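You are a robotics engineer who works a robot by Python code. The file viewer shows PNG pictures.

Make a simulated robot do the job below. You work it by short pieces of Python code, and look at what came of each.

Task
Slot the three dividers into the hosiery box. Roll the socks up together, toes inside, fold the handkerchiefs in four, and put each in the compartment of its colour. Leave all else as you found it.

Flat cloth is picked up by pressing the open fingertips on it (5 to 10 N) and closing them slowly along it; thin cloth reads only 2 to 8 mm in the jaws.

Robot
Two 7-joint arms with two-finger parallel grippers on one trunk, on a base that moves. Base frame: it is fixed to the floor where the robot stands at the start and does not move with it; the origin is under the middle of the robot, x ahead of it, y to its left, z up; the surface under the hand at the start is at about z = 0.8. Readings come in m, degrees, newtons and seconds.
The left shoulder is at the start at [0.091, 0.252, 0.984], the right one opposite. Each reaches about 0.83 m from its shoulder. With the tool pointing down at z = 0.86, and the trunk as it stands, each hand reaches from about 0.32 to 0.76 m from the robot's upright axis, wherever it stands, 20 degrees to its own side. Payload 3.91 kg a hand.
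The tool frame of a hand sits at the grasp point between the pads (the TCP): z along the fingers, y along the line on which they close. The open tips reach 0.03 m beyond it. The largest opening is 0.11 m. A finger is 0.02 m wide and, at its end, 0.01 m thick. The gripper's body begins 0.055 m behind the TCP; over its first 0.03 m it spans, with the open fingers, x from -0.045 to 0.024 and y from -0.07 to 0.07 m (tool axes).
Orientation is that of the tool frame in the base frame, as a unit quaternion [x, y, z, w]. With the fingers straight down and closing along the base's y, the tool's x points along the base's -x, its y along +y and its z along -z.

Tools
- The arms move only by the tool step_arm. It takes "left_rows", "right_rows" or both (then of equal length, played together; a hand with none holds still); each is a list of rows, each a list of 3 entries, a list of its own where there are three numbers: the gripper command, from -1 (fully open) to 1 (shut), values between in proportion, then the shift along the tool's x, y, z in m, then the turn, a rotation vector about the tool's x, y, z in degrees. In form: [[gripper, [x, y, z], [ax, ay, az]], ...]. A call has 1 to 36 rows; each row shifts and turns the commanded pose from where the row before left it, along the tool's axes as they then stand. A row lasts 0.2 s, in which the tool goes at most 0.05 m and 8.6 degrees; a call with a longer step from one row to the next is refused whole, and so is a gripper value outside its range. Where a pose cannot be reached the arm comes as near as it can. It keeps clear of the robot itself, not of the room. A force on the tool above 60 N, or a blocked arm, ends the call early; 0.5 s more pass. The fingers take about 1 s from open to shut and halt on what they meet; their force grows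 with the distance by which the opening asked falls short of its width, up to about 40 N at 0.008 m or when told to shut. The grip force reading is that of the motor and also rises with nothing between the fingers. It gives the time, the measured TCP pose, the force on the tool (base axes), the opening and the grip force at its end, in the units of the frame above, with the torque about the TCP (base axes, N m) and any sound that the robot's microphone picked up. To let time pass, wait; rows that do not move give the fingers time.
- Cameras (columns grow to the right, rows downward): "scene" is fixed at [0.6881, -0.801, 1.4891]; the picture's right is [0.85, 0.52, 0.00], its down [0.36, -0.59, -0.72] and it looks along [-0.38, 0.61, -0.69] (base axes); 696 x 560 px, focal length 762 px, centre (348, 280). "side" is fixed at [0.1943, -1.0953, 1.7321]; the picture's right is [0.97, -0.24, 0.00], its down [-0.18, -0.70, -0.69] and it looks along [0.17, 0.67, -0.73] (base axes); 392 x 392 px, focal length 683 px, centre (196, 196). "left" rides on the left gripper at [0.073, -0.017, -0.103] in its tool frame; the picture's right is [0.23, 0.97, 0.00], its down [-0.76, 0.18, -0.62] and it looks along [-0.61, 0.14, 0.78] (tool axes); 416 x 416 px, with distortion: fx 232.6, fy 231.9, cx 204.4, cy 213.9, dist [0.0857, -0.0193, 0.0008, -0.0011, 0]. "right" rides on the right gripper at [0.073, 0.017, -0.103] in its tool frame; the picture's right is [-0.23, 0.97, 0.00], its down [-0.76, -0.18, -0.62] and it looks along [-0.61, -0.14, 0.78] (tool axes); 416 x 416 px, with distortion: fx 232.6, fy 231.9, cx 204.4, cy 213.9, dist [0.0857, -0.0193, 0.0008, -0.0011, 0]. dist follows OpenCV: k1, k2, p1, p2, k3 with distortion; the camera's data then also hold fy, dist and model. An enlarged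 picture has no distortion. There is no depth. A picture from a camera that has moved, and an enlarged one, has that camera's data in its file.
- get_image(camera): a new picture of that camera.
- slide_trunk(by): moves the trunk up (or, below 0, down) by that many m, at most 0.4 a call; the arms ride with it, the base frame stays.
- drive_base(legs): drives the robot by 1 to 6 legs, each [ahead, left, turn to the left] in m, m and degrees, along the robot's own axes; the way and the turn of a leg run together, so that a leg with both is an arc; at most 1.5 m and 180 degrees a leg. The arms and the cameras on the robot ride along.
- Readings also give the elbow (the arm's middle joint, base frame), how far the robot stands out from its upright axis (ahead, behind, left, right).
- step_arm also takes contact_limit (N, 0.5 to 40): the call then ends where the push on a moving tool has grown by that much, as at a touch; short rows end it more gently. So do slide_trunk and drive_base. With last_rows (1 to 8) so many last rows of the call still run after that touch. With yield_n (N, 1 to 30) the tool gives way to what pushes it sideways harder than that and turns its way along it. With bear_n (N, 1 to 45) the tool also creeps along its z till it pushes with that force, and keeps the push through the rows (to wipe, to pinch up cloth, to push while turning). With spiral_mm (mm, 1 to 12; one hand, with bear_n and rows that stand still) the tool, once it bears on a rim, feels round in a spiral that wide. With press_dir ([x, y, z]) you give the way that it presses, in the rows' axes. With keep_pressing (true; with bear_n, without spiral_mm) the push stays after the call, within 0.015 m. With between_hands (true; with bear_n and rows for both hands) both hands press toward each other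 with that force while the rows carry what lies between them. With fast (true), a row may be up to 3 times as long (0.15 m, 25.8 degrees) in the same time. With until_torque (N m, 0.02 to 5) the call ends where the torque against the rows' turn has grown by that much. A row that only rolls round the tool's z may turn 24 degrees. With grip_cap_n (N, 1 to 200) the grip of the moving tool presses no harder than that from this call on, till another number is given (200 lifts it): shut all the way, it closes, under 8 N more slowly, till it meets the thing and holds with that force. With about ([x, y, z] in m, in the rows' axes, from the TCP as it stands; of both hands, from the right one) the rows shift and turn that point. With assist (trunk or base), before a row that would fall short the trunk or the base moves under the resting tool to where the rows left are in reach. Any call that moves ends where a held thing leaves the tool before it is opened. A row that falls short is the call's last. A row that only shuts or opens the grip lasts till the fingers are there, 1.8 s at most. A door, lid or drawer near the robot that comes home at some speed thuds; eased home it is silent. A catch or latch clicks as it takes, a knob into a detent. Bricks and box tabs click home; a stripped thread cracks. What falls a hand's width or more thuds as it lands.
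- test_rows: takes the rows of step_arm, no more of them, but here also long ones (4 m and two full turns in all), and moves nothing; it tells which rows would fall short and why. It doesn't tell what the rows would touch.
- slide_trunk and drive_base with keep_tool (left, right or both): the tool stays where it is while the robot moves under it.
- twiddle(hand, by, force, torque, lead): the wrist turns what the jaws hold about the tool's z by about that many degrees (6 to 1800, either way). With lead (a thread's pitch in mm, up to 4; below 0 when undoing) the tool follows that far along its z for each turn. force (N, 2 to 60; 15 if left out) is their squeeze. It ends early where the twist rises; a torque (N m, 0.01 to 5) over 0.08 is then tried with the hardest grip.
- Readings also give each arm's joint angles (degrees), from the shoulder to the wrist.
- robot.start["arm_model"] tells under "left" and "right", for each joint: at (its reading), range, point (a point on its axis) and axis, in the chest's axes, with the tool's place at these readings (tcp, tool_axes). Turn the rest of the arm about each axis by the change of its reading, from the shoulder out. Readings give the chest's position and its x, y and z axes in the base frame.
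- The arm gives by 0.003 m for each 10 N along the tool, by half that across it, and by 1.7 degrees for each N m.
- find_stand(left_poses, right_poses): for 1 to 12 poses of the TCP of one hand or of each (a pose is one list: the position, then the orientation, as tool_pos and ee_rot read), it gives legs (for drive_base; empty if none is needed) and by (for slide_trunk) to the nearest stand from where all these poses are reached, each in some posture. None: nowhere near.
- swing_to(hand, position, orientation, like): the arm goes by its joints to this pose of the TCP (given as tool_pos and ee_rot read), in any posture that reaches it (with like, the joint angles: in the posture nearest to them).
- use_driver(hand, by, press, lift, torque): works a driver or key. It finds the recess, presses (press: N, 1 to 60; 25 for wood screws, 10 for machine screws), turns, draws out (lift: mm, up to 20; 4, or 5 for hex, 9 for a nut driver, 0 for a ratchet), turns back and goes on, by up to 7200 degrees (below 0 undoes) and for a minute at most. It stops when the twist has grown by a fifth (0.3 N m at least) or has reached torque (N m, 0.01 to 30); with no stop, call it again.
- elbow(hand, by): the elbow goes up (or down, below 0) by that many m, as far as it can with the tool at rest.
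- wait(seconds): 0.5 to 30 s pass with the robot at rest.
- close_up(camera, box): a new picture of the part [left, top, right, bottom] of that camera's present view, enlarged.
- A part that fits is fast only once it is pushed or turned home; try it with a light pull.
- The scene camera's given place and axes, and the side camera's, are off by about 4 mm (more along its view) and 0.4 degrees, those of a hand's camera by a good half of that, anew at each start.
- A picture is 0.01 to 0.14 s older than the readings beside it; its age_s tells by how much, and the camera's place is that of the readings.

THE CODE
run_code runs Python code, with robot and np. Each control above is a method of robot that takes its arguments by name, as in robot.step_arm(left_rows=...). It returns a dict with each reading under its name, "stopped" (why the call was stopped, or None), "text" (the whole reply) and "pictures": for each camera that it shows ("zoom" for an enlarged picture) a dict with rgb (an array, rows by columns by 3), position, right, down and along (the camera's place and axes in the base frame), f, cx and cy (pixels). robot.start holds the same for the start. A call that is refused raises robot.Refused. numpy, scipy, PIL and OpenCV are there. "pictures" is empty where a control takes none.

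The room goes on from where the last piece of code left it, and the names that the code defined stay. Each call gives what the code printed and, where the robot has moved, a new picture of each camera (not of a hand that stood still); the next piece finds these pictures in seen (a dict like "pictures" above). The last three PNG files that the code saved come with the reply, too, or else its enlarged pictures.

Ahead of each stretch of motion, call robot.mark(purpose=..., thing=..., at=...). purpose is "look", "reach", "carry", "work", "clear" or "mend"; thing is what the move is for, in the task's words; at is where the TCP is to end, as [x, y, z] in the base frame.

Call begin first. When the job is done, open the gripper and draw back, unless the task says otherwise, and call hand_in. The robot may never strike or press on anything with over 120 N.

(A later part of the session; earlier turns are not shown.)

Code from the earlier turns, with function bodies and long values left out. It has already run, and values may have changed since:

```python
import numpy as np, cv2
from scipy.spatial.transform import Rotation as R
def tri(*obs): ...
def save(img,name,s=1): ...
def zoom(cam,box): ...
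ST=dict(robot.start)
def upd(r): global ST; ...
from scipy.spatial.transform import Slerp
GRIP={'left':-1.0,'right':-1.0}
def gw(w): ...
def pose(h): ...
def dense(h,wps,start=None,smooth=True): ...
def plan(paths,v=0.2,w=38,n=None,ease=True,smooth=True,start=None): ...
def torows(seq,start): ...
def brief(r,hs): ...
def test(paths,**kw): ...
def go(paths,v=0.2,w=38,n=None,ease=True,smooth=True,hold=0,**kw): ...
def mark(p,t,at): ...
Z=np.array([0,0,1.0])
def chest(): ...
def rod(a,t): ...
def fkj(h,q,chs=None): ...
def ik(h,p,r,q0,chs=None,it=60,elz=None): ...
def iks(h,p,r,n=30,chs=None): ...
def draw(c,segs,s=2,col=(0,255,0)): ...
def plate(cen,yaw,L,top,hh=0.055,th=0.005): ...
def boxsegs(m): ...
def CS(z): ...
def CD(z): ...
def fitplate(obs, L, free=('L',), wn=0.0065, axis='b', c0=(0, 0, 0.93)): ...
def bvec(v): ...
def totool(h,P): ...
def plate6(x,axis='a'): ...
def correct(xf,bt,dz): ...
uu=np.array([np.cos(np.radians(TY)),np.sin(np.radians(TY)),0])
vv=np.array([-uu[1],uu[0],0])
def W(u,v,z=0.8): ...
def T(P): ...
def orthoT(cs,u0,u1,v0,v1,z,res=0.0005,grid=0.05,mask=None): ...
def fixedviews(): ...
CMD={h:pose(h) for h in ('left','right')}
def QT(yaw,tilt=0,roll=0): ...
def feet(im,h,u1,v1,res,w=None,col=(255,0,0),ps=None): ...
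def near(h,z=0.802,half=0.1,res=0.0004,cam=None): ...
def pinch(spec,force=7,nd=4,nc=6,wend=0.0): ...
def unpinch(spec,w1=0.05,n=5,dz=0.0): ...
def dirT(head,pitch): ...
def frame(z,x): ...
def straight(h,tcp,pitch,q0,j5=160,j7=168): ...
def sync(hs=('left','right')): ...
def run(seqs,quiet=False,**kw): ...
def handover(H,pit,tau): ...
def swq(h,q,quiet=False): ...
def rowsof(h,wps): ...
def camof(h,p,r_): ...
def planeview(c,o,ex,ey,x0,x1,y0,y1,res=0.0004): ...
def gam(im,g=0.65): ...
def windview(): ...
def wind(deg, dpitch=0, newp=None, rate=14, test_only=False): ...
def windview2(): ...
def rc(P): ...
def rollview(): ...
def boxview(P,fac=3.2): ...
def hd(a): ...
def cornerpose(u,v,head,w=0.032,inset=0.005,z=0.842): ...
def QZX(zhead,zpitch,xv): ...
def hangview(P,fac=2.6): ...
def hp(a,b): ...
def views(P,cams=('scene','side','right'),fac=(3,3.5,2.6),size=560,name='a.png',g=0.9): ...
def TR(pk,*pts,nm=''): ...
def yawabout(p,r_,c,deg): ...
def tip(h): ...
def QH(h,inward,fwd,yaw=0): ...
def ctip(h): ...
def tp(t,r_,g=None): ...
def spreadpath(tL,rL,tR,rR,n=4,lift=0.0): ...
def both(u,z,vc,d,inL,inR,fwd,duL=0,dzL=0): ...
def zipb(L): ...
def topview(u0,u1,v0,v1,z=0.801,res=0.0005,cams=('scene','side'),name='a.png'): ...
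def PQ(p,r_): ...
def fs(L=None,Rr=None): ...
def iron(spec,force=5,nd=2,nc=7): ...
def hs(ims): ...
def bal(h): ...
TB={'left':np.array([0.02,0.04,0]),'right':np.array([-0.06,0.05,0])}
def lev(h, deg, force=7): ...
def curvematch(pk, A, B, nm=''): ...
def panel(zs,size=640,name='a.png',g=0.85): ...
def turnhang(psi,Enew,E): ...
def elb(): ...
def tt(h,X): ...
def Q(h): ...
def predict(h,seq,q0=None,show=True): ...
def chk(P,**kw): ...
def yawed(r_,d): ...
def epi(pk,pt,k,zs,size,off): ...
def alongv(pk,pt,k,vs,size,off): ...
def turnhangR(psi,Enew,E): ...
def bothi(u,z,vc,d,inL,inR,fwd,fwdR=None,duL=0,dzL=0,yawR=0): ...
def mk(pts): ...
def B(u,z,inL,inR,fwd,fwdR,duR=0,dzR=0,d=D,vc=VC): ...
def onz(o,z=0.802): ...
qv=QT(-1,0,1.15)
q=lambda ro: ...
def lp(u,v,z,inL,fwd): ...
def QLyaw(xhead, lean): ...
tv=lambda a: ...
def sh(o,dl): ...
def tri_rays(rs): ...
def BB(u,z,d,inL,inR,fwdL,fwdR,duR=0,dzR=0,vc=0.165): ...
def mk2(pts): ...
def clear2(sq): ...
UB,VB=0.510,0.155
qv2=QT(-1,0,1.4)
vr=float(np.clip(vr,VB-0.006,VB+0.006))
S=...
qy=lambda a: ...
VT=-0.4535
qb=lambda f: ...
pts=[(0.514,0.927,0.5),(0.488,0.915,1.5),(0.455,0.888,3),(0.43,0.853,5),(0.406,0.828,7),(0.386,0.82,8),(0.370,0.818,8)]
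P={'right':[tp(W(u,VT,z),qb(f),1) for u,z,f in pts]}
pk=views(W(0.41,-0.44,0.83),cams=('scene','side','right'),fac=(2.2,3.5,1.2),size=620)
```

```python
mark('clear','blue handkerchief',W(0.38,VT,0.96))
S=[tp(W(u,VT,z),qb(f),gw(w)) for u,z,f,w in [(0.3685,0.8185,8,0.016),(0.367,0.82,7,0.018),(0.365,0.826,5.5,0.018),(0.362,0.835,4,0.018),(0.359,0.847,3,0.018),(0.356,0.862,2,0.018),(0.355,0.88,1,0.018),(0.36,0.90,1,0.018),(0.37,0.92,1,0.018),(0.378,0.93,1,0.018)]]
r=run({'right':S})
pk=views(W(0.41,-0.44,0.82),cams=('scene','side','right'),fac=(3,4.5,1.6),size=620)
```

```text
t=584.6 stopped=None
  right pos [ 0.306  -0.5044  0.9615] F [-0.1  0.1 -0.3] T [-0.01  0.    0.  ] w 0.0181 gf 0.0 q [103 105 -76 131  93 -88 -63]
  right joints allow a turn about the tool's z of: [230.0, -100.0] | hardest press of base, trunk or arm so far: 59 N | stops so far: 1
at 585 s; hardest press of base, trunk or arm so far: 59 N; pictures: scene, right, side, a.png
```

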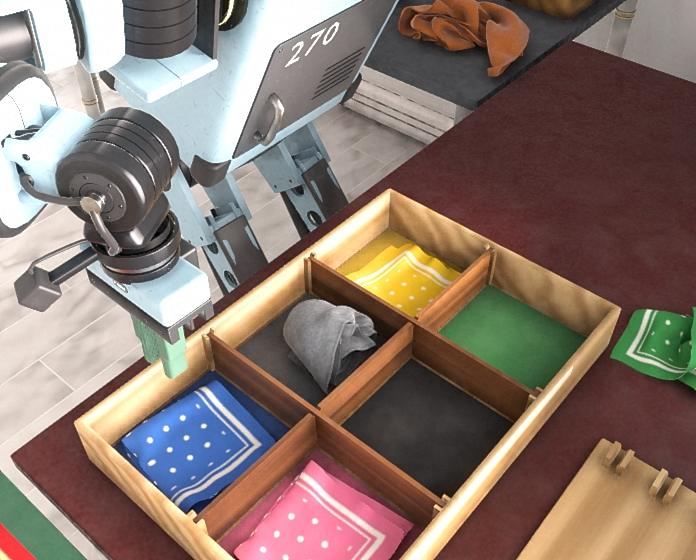

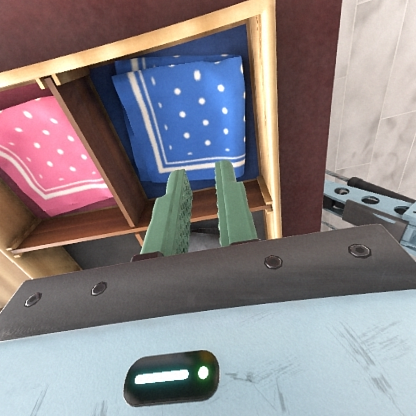

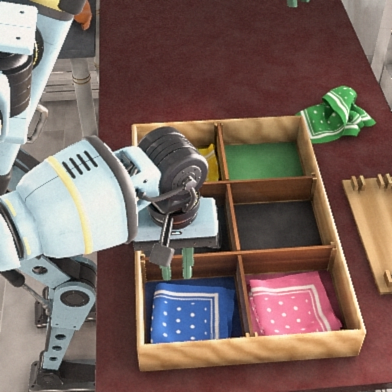

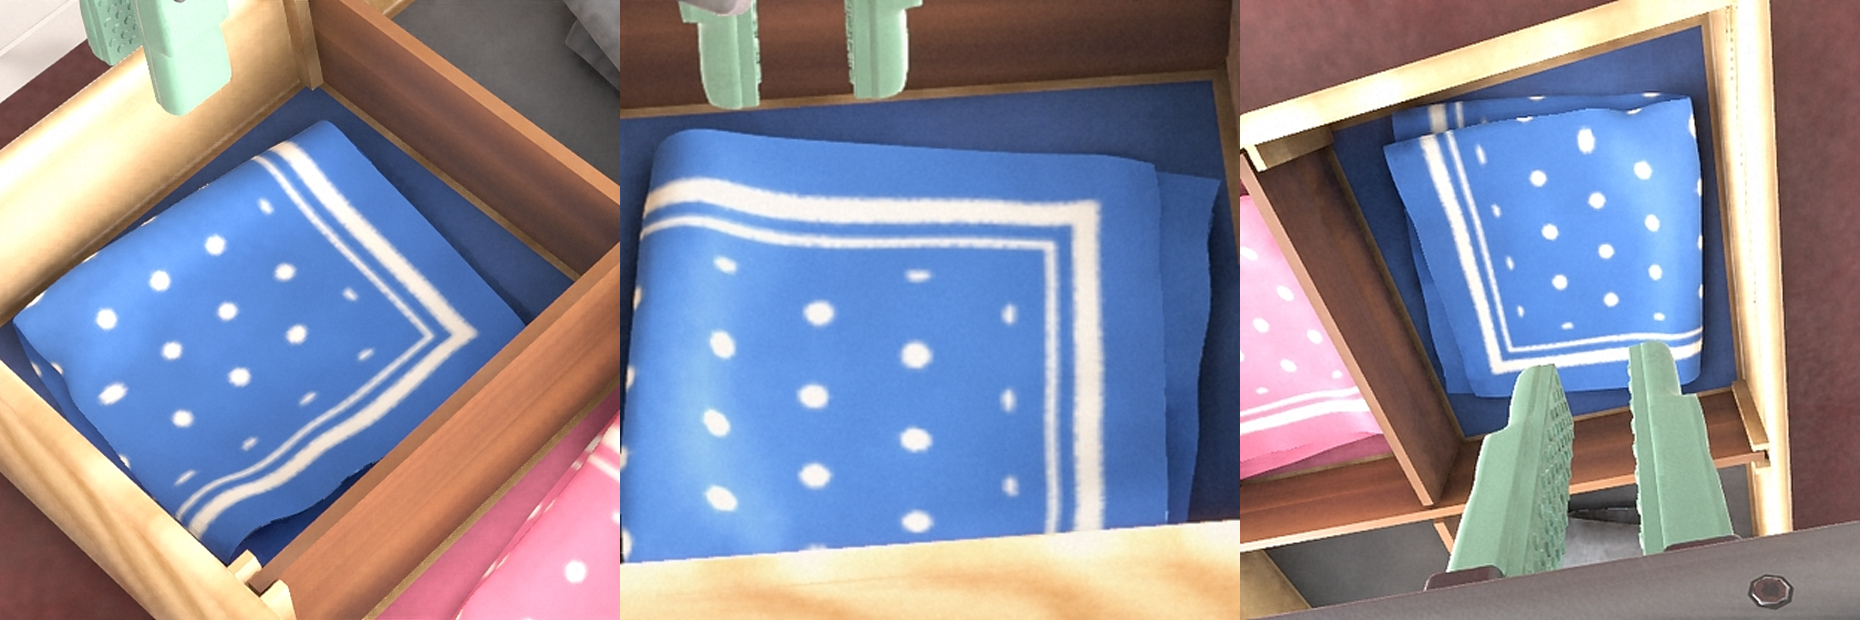

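```python
GS=CS(zoom('scene',[590,295,696,395]));GD=CD(zoom('side',[298,72,378,152]));GL=zoom('left',[60,140,160,240])
pk=panel([GS,GD],850,'a.png');pkl=panel([GL],700,'b.png')
```

```text
at 585 s; hardest press of base, trunk or arm so far: 59 N; pictures: a.png, b.png
```

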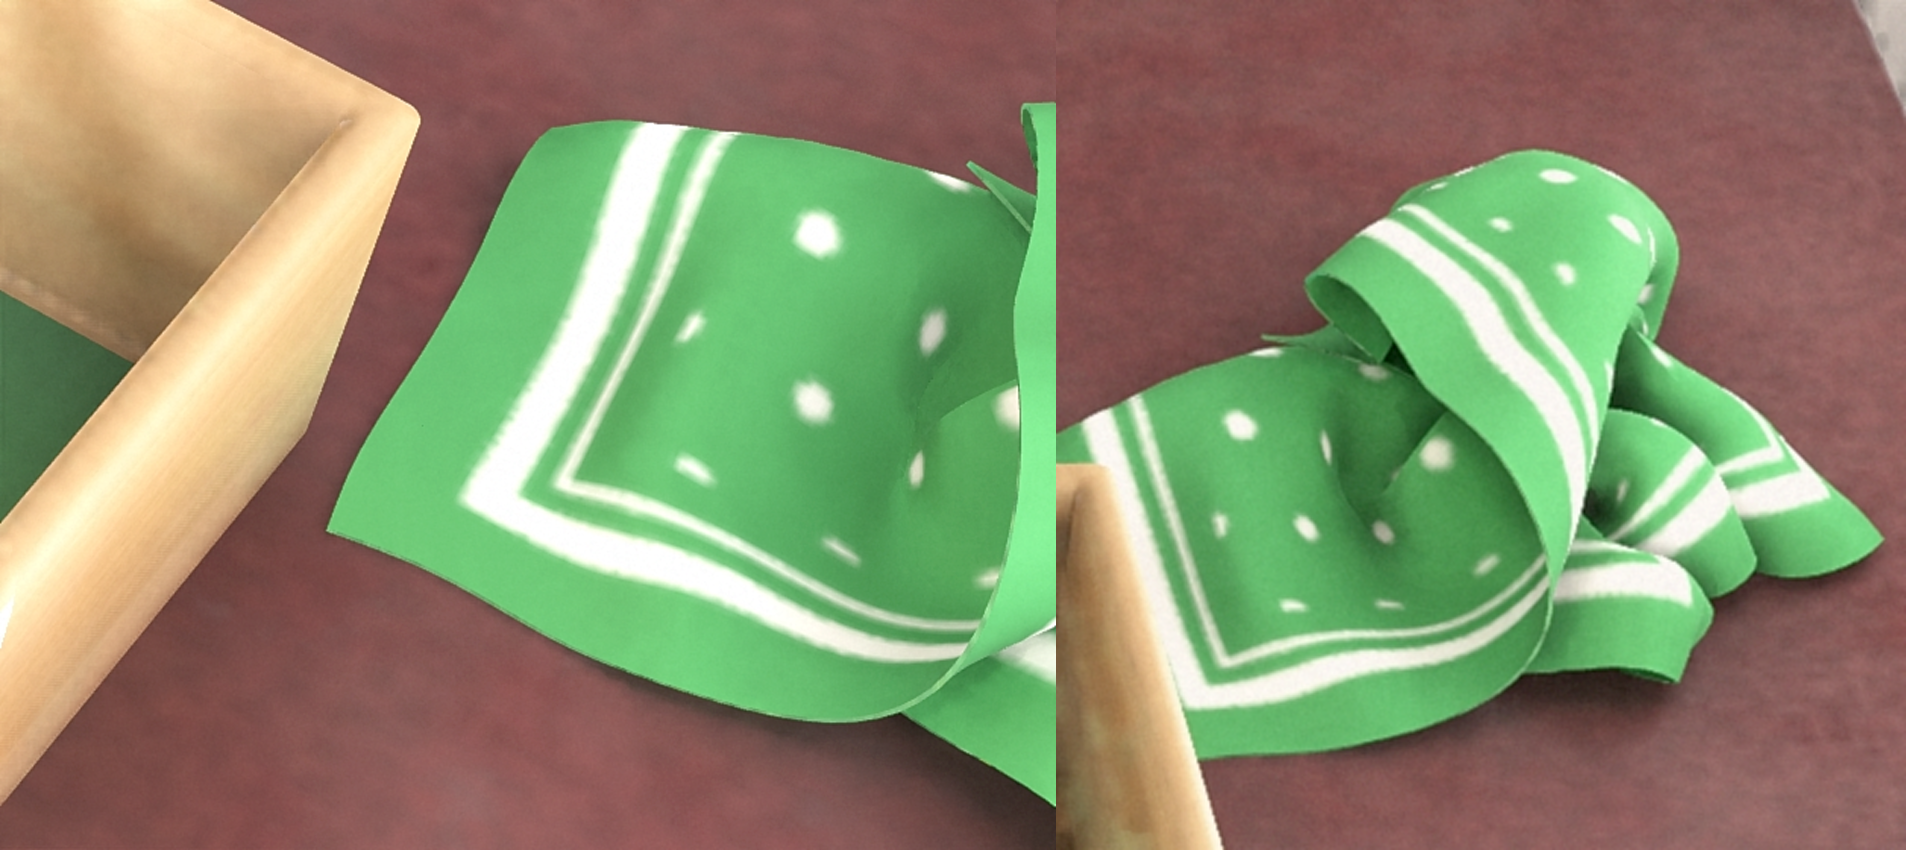

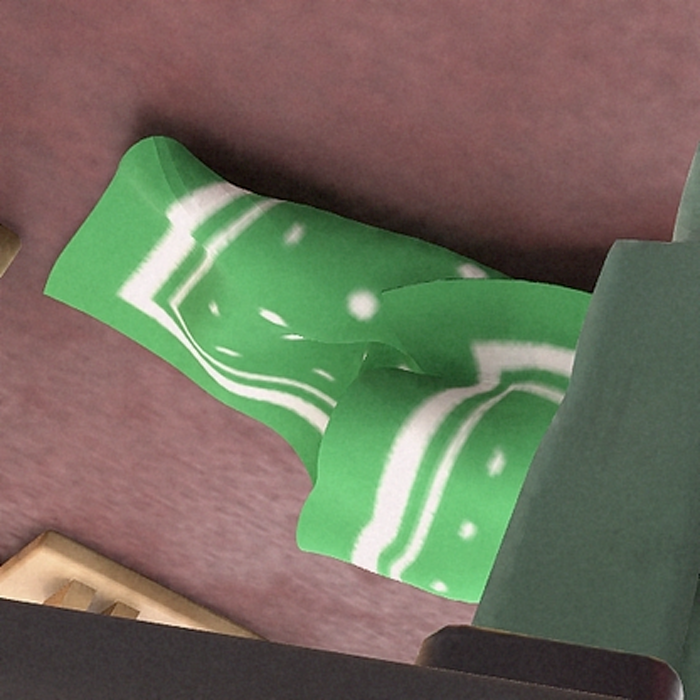

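```python
X,e=tri(pk(968,163),pk(1262,337));print('B s/d',T(X),e)
X,e=tri(pk(968,163),pk(1262,337),pkl(380,292));print('B all',T(X),e)
X,e=tri(pk(328,531),pkl(45,292));print('A',T(X),e)
X,e=tri(pk(460,500),pk(1187,708));print('A stripe',T(X),e)
X,e=tri(pk(556,489),pk(1222,668));print('A inner stripe',T(X),e)
for a,b in [((818,233),(1240,426)),((812,401),(1306,527)),((690,326),(1220,524)),((692,468),(1293,606)),((840,549),(1390,604)),((932,331),(1326,446)),((917,468),(1383,531))]: TR(pk,a,b)
X,e=tri(pk(1022,106),pk(1306,284));print('roll nose',T(X),e)
E=curvematch(pk,[(600,650),(700,692),(800,718),(900,712),(965,655),(1005,540),(1020,420),(1015,310),(1035,190)],[(1197,758),(1300,753),(1400,735),(1480,703),(1530,660),(1548,600),(1540,540),(1510,470),(1470,422),(1425,385),(1395,335),(1360,293),(1325,274),(1306,284)],'AB edge')
print('C',onz(pk(1883,540),0.802),onz(pk(1883,540),0.815))
```

```text
B s/d [0.7128 0.0458 0.8193] [0.0001, 0.0001]
B all [0.7113 0.0465 0.8182] [0.0015, 0.0019, 0.0033]
A [ 0.6679 -0.0541  0.7971] [0.0025, 0.0025]
A stripe [ 0.6823 -0.0396  0.8   ] [0.0001, 0.0001]
A inner stripe [ 0.6914 -0.0288  0.7998] [0.0002, 0.0002]
 [0.7024 0.0183 0.8202] [0.0, 0.0]
 [0.713  0.0001 0.8089] [0.0002, 0.0002]
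 [ 0.695  -0.0022  0.8132] [0.0001, 0.0001]
 [ 0.7055 -0.0222  0.8088] [0.0, 0.0]
 [ 0.7263 -0.0176  0.8036] [0.0001, 0.0001]
 [0.7209 0.0197 0.8124] [0.0002, 0.0002]
 [0.7287 0.0005 0.8063] [0.0002, 0.0002]
roll nose [0.7171 0.0378 0.8395] [0.0006, 0.0006]
AB edge (600, 650) [1300.  753.] [ 0.706 -0.039  0.786] 0.0
AB edge (700, 692) [1371.  740.] [ 0.72  -0.038  0.787] 0.0
AB edge (800, 718) [1312.  751.] [0.727 0.014 0.736] 0.0
AB edge (900, 712) [1518.  671.] [ 0.744 -0.044  0.808] 0.0
AB edge (965, 655) [1544.  612.] [ 0.748 -0.041  0.821] 0.0001
AB edge (1005, 540) [1535.  528.] [ 0.746 -0.034  0.836] 0.0001
AB edge (1020, 420) [1495.  452.] [ 0.74  -0.021  0.844] 0.0
AB edge (1015, 310) [1434.  393.] [ 0.732 -0.005  0.845] 0.0
AB edge (1035, 190) [1382.  319.] [0.726 0.015 0.848] 0.0001
C [ 0.8273 -0.006   0.802 ] [ 0.8207 -0.0206  0.815 ]
at 585 s; hardest press of base, trunk or arm so far: 59 N; pictures: none, as the robot has not moved
```

```python
qA=QLyaw(135,0*uu)
P={'left':[tp(W(0.725,0.07,0.935),QLyaw(130,0.12*uu-0.1*vv),gw(0.034))]}
mark('reach','green handkerchief',W(0.69,-0.035,0.83))
if chk(P,v=0.13):
    r=go(P,v=0.13)
GL2=zoom('left',[70,20,330,260])
pkl2=panel([GL2],900,'a.png')
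print(T(GL2['position']))
```

```text
left min elbow z 1.147 end elbow [0.474 0.303 1.165] end q [122.  10. -98.  60.  96. -78.  -1.] max err 0.0002 min|j6| 73
every row is in reach
t=586.9 stopped=None
  left pos [ 0.7259 -0.0362  0.9629] F [ 0.5 -0.2  0.2] T [ 0.03  0.08 -0.01] w 0.0347 gf 0.0 q [121  10 -96  58  95 -79  -2]
  left joints allow a turn about the tool's z of: [170.0, -170.0] | hardest press of base, trunk or arm so far: 59 N | stops so far: 1
[0.6529 0.1281 1.053 ]
at 587 s; hardest press of base, trunk or arm so far: 59 N; pictures: scene, left, side, a.png
```

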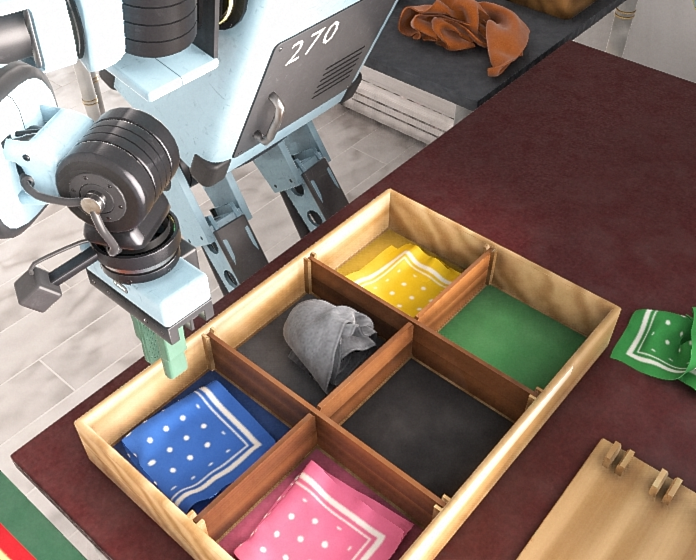

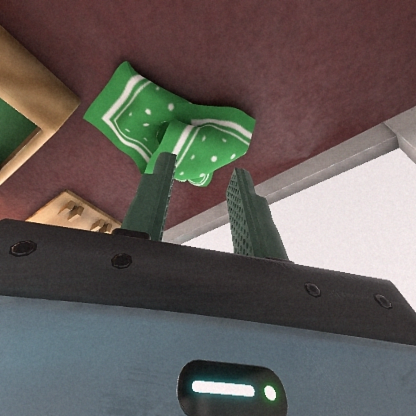

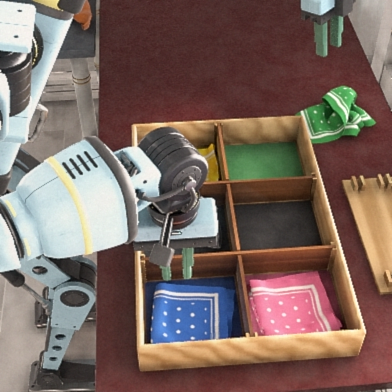

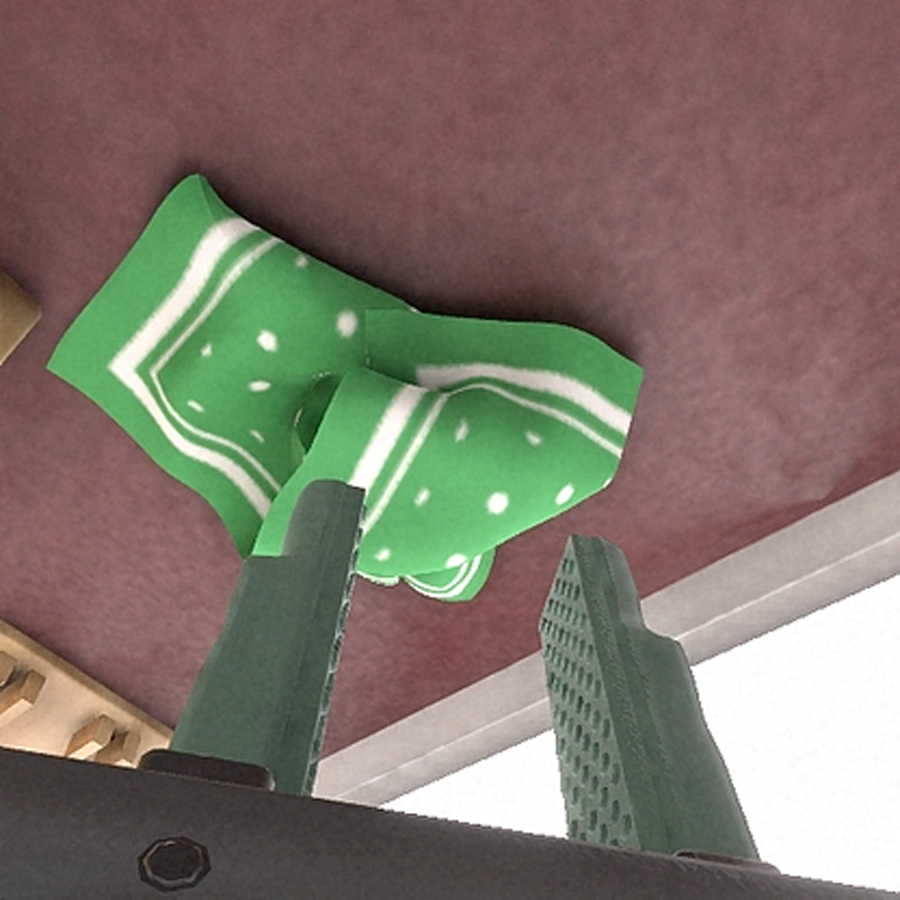

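```python
GL3=zoom('left',[165,85,265,185]);pkk=panel([GL,GL3],850,'a.png')
```

```text
at 587 s; hardest press of base, trunk or arm so far: 59 N; pictures: a.png
```

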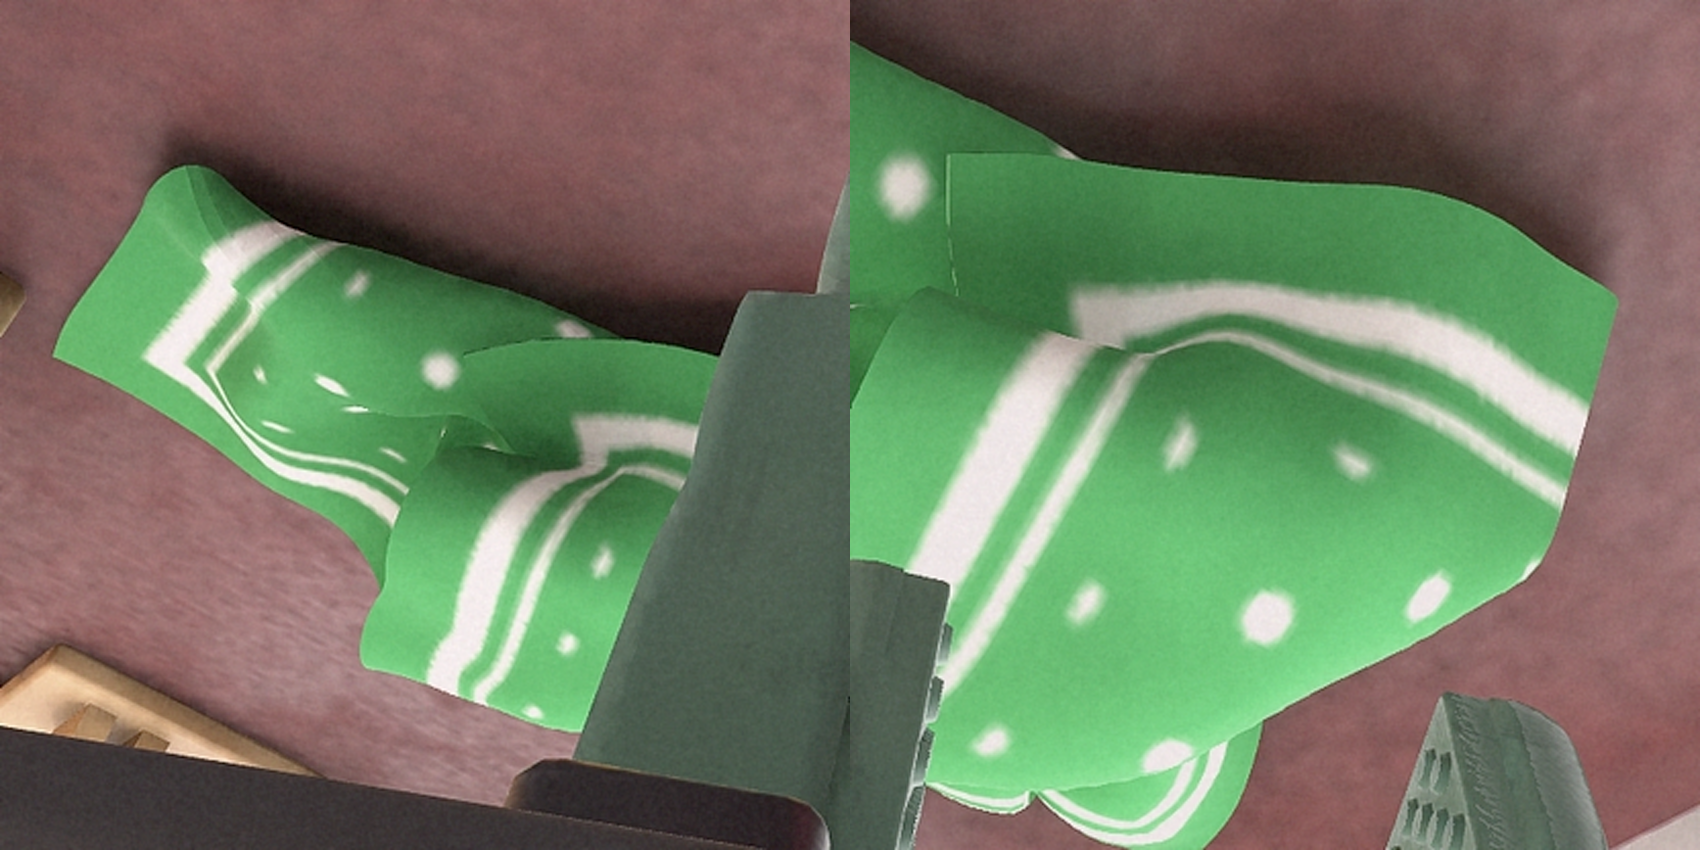

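```python
X,e=tri(pkk(462,355),pkk(948,155));print('B LL',T(X),e)
X,e=tri(pk(968,163),pk(1262,337),pkk(948,155));print('B s d L2',T(X),e)
X,e=tri(pkk(573,418),pkk(1070,288));print('B stripe',T(X),e)
X,e=tri(pkk(53,355),pkl2(47,368));print('A LL',T(X),e)
X,e=tri(pkk(143,358),pkl2(110,367));print('A stripe LL',T(X),e)
X,e=tri(pkk(440,370),pkk(905,187));print('dot LL',T(X),e)
X,e=tri(pkk(603,562),pkk(1180,445));print('dot LL',T(X),e)
E=curvematch(pkk,[(520,342),(580,339),(650,343),(715,354)],[(948,155),(1060,155),(1150,168),(1250,178),(1400,185),(1490,212),(1618,298)],'outer')
```

```text
B LL [0.7091 0.046  0.8174] [0.0009, 0.0009]
B s d L2 [0.7119 0.0464 0.8186] [0.0009, 0.0012, 0.0021]
B stripe [0.7305 0.0468 0.8159] [0.0006, 0.0006]
A LL [ 0.6663 -0.0552  0.797 ] [0.001, 0.001]
A stripe LL [ 0.6781 -0.0381  0.7977] [0.0011, 0.0011]
dot LL [0.7086 0.0397 0.818 ] [0.0009, 0.0009]
dot LL [0.7427 0.0549 0.8442] [0.0008, 0.0008]
outer (520, 342) [995. 155.] [0.716 0.048 0.809] 0.0001
outer (580, 339) [1082.  158.] [0.723 0.055 0.807] 0.0
outer (650, 343) [1179.  171.] [0.731 0.063 0.805] 0.0
outer (715, 354) [1281.  179.] [0.739 0.073 0.806] 0.0001
at 587 s; hardest press of base, trunk or arm so far: 59 N; pictures: none, as the robot has not moved
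```

```python
qA=QLyaw(141,0*uu)
dg=hd(51);A0=W(0.667,-0.055,0.0)
cen=A0+dg*(0.011+0.01+0.015)
P={'left':[tp(cen+0.875*Z,qA,gw(0.03))]}
if chk(P,v=0.1):
    r=go(P,v=0.1)
c=robot.get_image(camera='left')['pictures']['left'];GL4=zoom('left',[110,60,290,240])
a=feet(orthoT(GL4,0.63,0.75,-0.10,0.02,0.7995,0.00017,grid=0.02),'left',0.75,0.02,0.00017)
pk4=panel([GL4],706,'b.png');save(hs([a,cv2.resize(gam(GL4['rgb'],0.85),(706,706),interpolation=cv2.INTER_CUBIC)]),'b.png')
print(T(tip('left')))
```

```text
left min elbow z 1.126 end elbow [0.464 0.181 1.126] end q [115. -11. -99.  38.  96. -84.   9.] max err 0.0002 min|j6| 79
every row is in reach
t=589.2 stopped=None
  left pos [ 0.6778 -0.1292  0.9054] F [0.6 0.  0.3] T [0.   0.09 0.  ] w 0.0316 gf 0.1 q [115 -11 -99  36  96 -84   9]
  left joints allow a turn about the tool's z of: [180.0, -160.0] | hardest press of base, trunk or arm so far: 59 N | stops so far: 1
[ 0.6892 -0.0264  0.8754]
at 589 s; hardest press of base, trunk or arm so far: 59 N; pictures: scene, left, side, b.png
```

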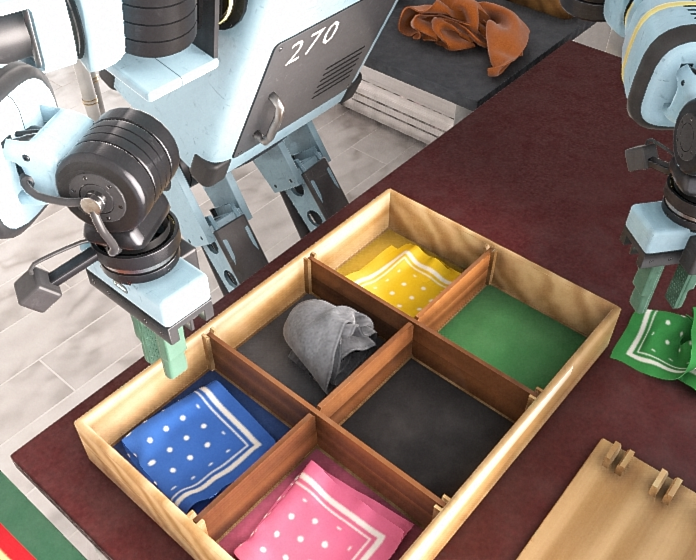

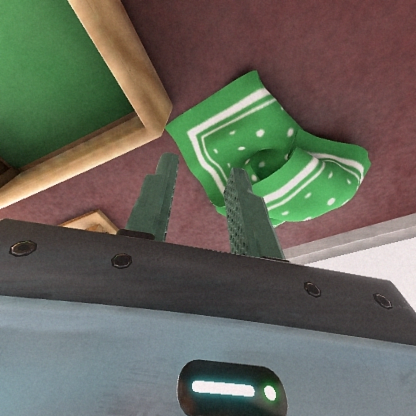

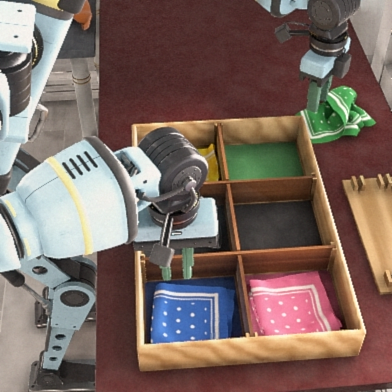

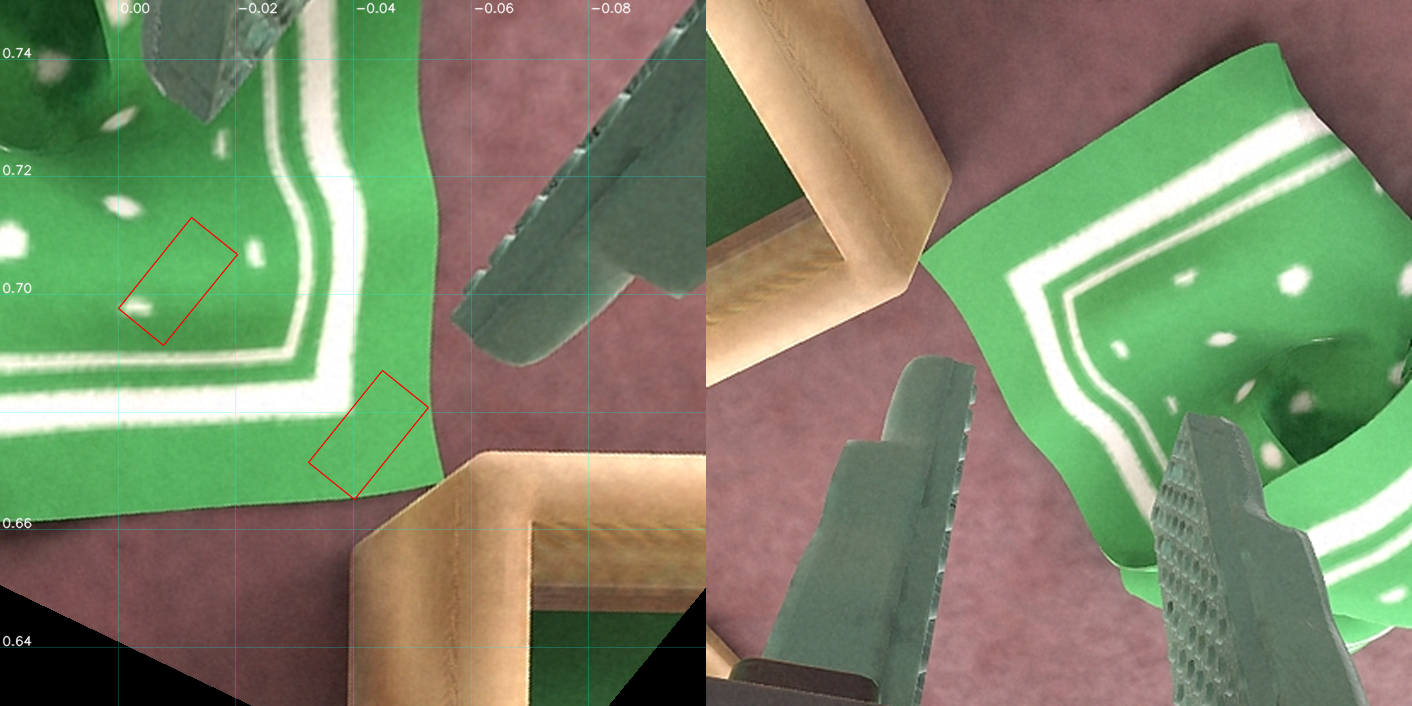

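```python
cen2=cen+0.003*uu
mark('reach','green handkerchief',cen2+0.829*Z)
r=go({'left':[tp(cen2+0.85*Z,qA,gw(0.03)),tp(cen2+0.803*Z,qA,gw(0.03))]},v=0.04,contact_limit=4)
print(T(tip('left')))
if T(tip('left'))[2]<0.808:
    p,r_=CMD['left'];r=run({'left':[(p,r_,GRIP['left'])]*4},bear_n=7);bal('left')
zs=[CS(zoom('scene',[600,290,696,380])),zoom('left',[140,100,270,230])];pk=panel(zs,750,'a.png')
```

```text
t=592.7 stopped=None
  left pos [ 0.6801 -0.1291  0.8328] F [1.2 0.  0.6] T [0.   0.16 0.  ] w 0.0316 gf 0.0 q [ 107  -16 -100   26   92  -79    3]
  left joints allow a turn about the tool's z of: [170.0, -170.0] | hardest press of base, trunk or arm so far: 59 N | stops so far: 1
[ 0.6915 -0.0259  0.8028]
t=593.8 stopped=None
  left pos [ 0.681  -0.1288  0.8291] F [0.6 1.6 8.6] T [ 0.2  -0.05  0.03] w 0.0278 gf 0.8 q [ 106  -17 -100   23   92  -79    2]
  left joints allow a turn about the tool's z of: [170.0, -170.0] | hardest press of base, trunk or arm so far: 59 N | stops so far: 1
left Fz 8.6 load offset along tool y 0.0165 half span 0.0189 told slope of y 0.12 deg cmd 0.00 y heading [0.63 0.78]
at 594 s; hardest press of base, trunk or arm so far: 59 N; pictures: scene, left, side, a.png
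```

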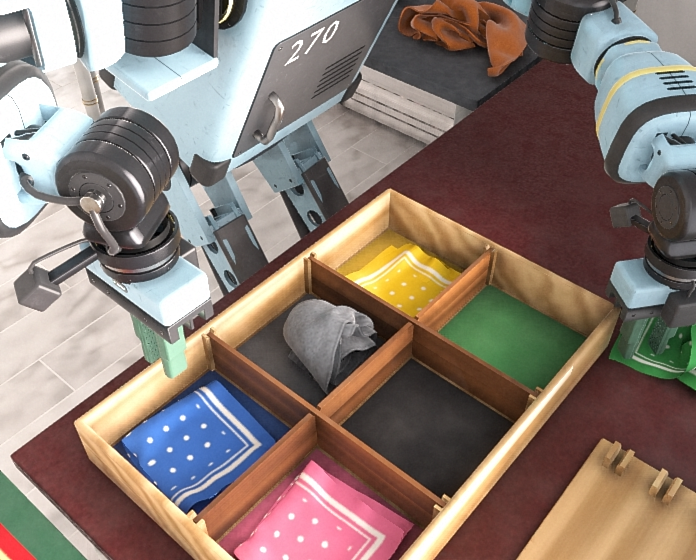

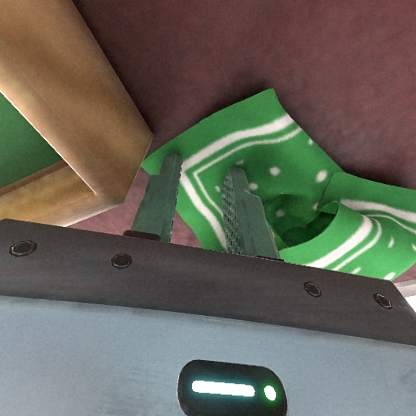

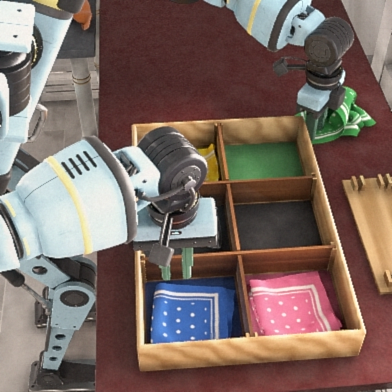

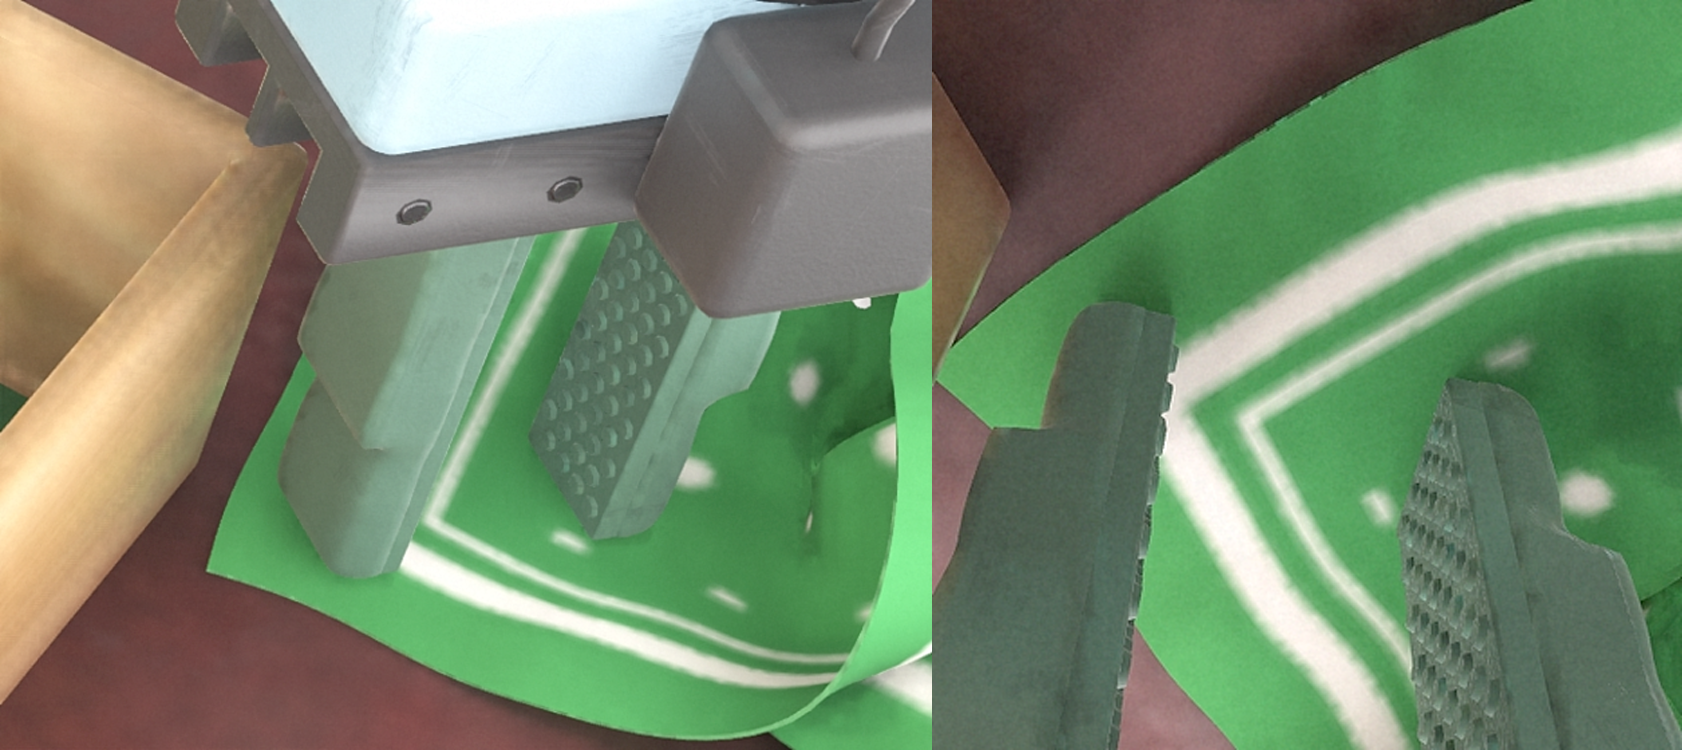

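```python
mark('work','green handkerchief',CMD['left'][0])
print(TB)
off=lev('left',-2.2,7);print(ST['left_force'],ST['left_wrist_torque'],T(tip('left')))
```

```text
{'left': array([0.02, 0.04, 0.  ]), 'right': array([-0.03,  0.  , -0.01])}
left Fz 7.5 load offset along tool y -0.0282 half span 0.0202 told slope of y 1.97 deg cmd 2.20 y heading [0.63 0.77]
[1.9, 1.6, 7.5] [-0.04, 0.16, 0.0] [ 0.6928 -0.026   0.7993]
at 595 s; hardest press of base, trunk or arm so far: 59 N; pictures: scene, side
```

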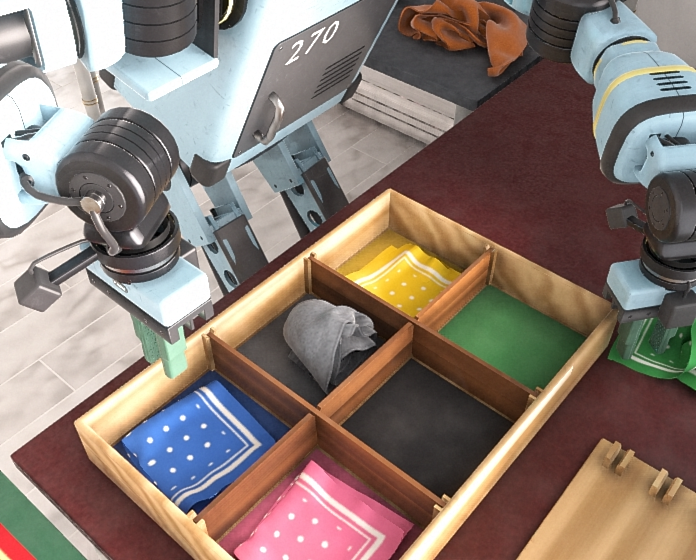

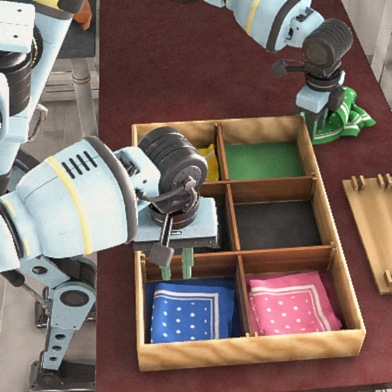

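```python
p,r_=CMD['left'];y=r_.apply([0,1,0]);ax=np.cross(Z,y);ax/=np.linalg.norm(ax)
r2=R.from_rotvec(ax*np.radians(0.7))*r_;w_=tp(ctip('left'),r2)
S=[(w_[0],r2,gw(w)) for w in (0.03,0.026,0.022,0.018,0.014,0.010,0.005)]+[(w_[0],r2,1.0)]*3
r=run({'left':S},bear_n=7)
zs=[CS(zoom('scene',[600,290,696,380])),zoom('left',[140,100,270,230])];pk=panel(zs,750,'a.png')
```

```text
t=598.3 stopped=None
  left pos [ 0.6788 -0.1317  0.8288] F [-1.3 -1.5  8.2] T [-0.05  0.23  0.01] w 0.0016 gf 39.9 q [ 106  -17 -100   24   91  -79    3]
  left joints allow a turn about the tool's z of: [170.0, -160.0] | hardest press of base, trunk or arm so far: 59 N | stops so far: 1
at 598 s; hardest press of base, trunk or arm so far: 59 N; pictures: scene, left, side, a.png
```

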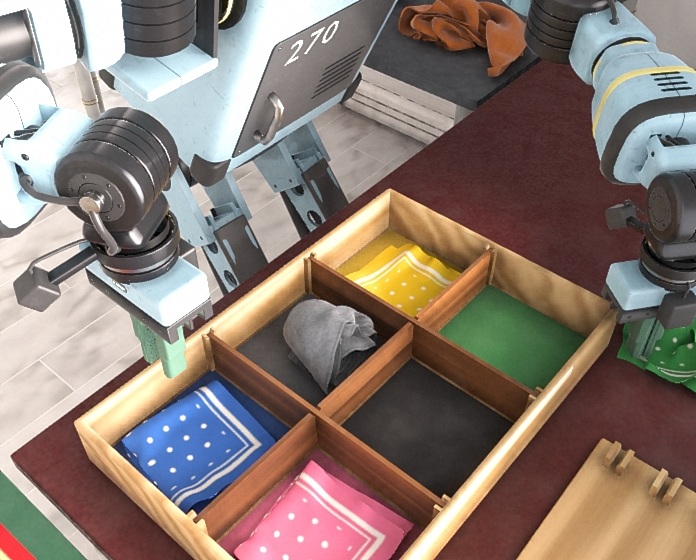

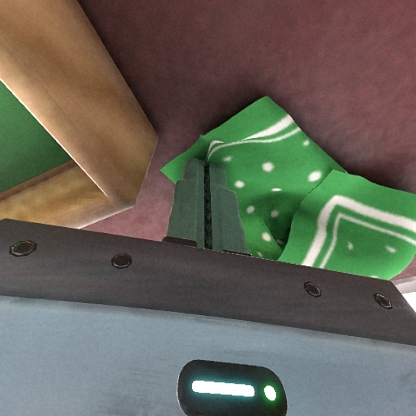

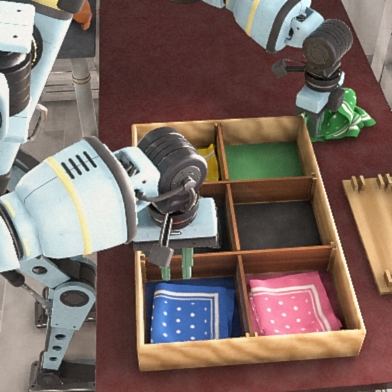

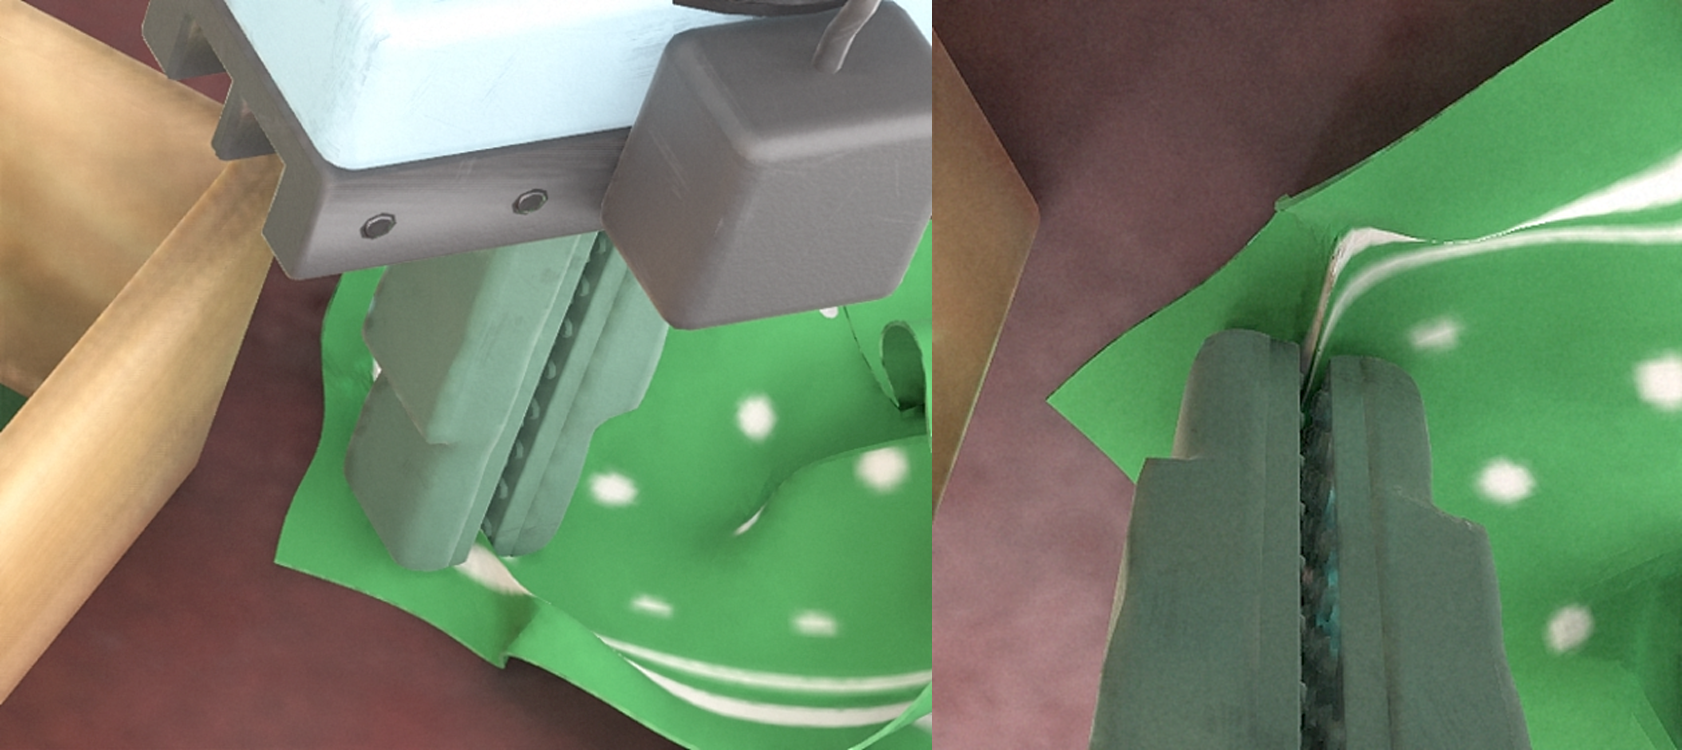

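```python
qhang=QH('left',6,18)
sL=Slerp([0,1],R.concatenate([CMD['left'][1],qhang]))
PL=[tp(W(0.70,-0.018,0.86),sL(0.05),1),tp(W(0.695,0.04,1.0),sL(0.35),1),tp(W(0.635,0.15,1.13),sL(0.75),1),tp(W(0.56,0.22,1.17),qhang,1)]
qw=QZX(88,-18,-Z);sl=Slerp([0,1],R.concatenate([CMD['right'][1],qw]))
PR=[tp(W(0.40,-0.43,0.96),sl(0.12),gw(0.02)),tp(W(0.47,-0.32,1.0),sl(0.4),gw(0.03)),tp(W(0.53,-0.15,1.01),sl(0.75),gw(0.035)),tp(W(0.55,0.0,1.0),qw,gw(0.035))]
P={'left':PL,'right':PR}
ok=chk(P,v=0.15,w=32);sq=plan(P,v=0.15,w=32);print(clear2(sq))
for h in sq:
    for x in predict(h,sq[h],show=False)[::4]: print(h,np.round(x[0]),np.round(x[2],3),round(x[1],4))
```

```text
left min elbow z 1.084 end elbow [0.361 0.494 1.256] end q [143.  47. -80. 108. 104. -98. -27.] max err 0.0001 min|j6| 79
right min elbow z 1.057 end elbow [ 0.369 -0.464  1.057] end q [ 95.  49. -75. 112. 126. -34. -54.] max err 0.0001 min|j6| 34
every row is in reach
[0.384 0.38  0.373 0.362 0.349 0.336 0.324 0.314 0.307 0.302 0.3   0.299 0.301 0.301 0.298 0.294 0.284 0.273 0.262 0.254 0.25 ]
left [ 107.  -16. -100.   27.   91.  -79.    4.] [0.449 0.153 1.084] 0.0001
left [118.  -5. -97.  47.  92. -85.   5.] [0.47  0.213 1.146] 0.0
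left [128.   7. -93.  64.  94. -89.  -2.] [0.469 0.285 1.204] 0.0
left [136.  23. -89.  82.  97. -94. -12.] [0.441 0.373 1.248] 0.0
left [141.  37. -84.  97. 100. -97. -21.] [0.399 0.446 1.26 ] 0.0
left [143.  47. -80. 108. 104. -98. -27.] [0.361 0.494 1.256] 0.0001
right [105. 105. -77. 130.  94. -88. -63.] [ 0.087 -0.562  1.157] 0.0001
right [109.  97. -73. 123. 109. -89. -61.] [ 0.131 -0.566  1.149] 0.0
right [109.  85. -73. 118. 119. -80. -55.] [ 0.199 -0.562  1.141] 0.0
right [106.  74. -74. 116. 125. -65. -52.] [ 0.262 -0.544  1.125] 0.0
right [101.  61. -75. 115. 127. -47. -52.] [ 0.324 -0.509  1.095] 0.0
right [ 95.  49. -75. 112. 126. -34. -54.] [ 0.369 -0.464  1.057] 0.0001
at 598 s; hardest press of base, trunk or arm so far: 59 N; pictures: scene, side
```

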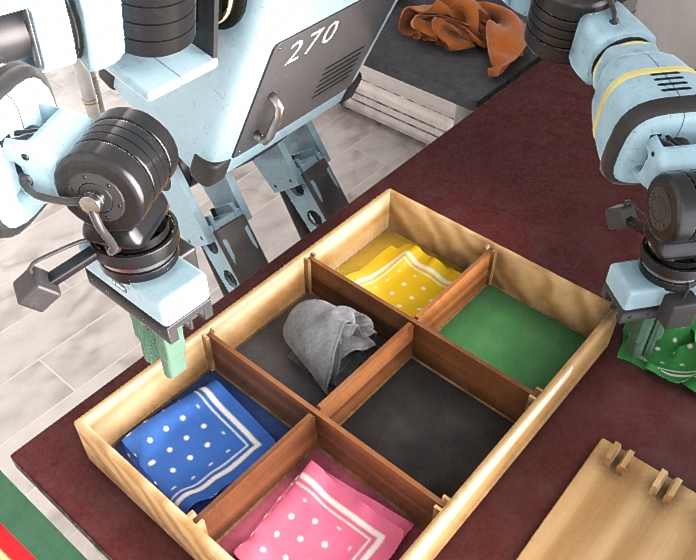

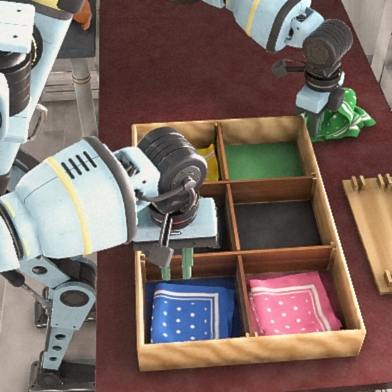

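```python
PR[-1]=tp(W(0.55,0.0,1.015),qw,gw(0.035));PR[-2]=tp(W(0.53,-0.15,1.02),sl(0.75),gw(0.035))
P={'left':PL,'right':PR}
mark('carry','green handkerchief',PL[-1][0])
r=go(P,v=0.15,w=32,hold=3);elb()
```

```text
t=603.3 stopped=None
  left pos [0.5821 0.1375 1.2004] F [ 0.7 -0.1  0.3] T [0.02 0.12 0.03] w 0.0016 gf 40.2 q [143  46 -79 106 103 -99 -27]
  right pos [ 0.5368 -0.1093  1.0244] F [1.4 1.4 1.1] T [-0.21  0.1   0.14] w 0.0352 gf 0.0 q [ 97  49 -75 113 126 -34 -51]
  left joints allow a turn about the tool's z of: [140.0, -200.0] | right joints allow a turn about the tool's z of: [250.0, -130.0] | hardest press of base, trunk or arm so far: 59 N | stops so far: 1
elbows [0.367 0.49  1.254] [ 0.372 -0.465  1.064]
at 604 s; hardest press of base, trunk or arm so far: 59 N; pictures: scene, right, left, side
```

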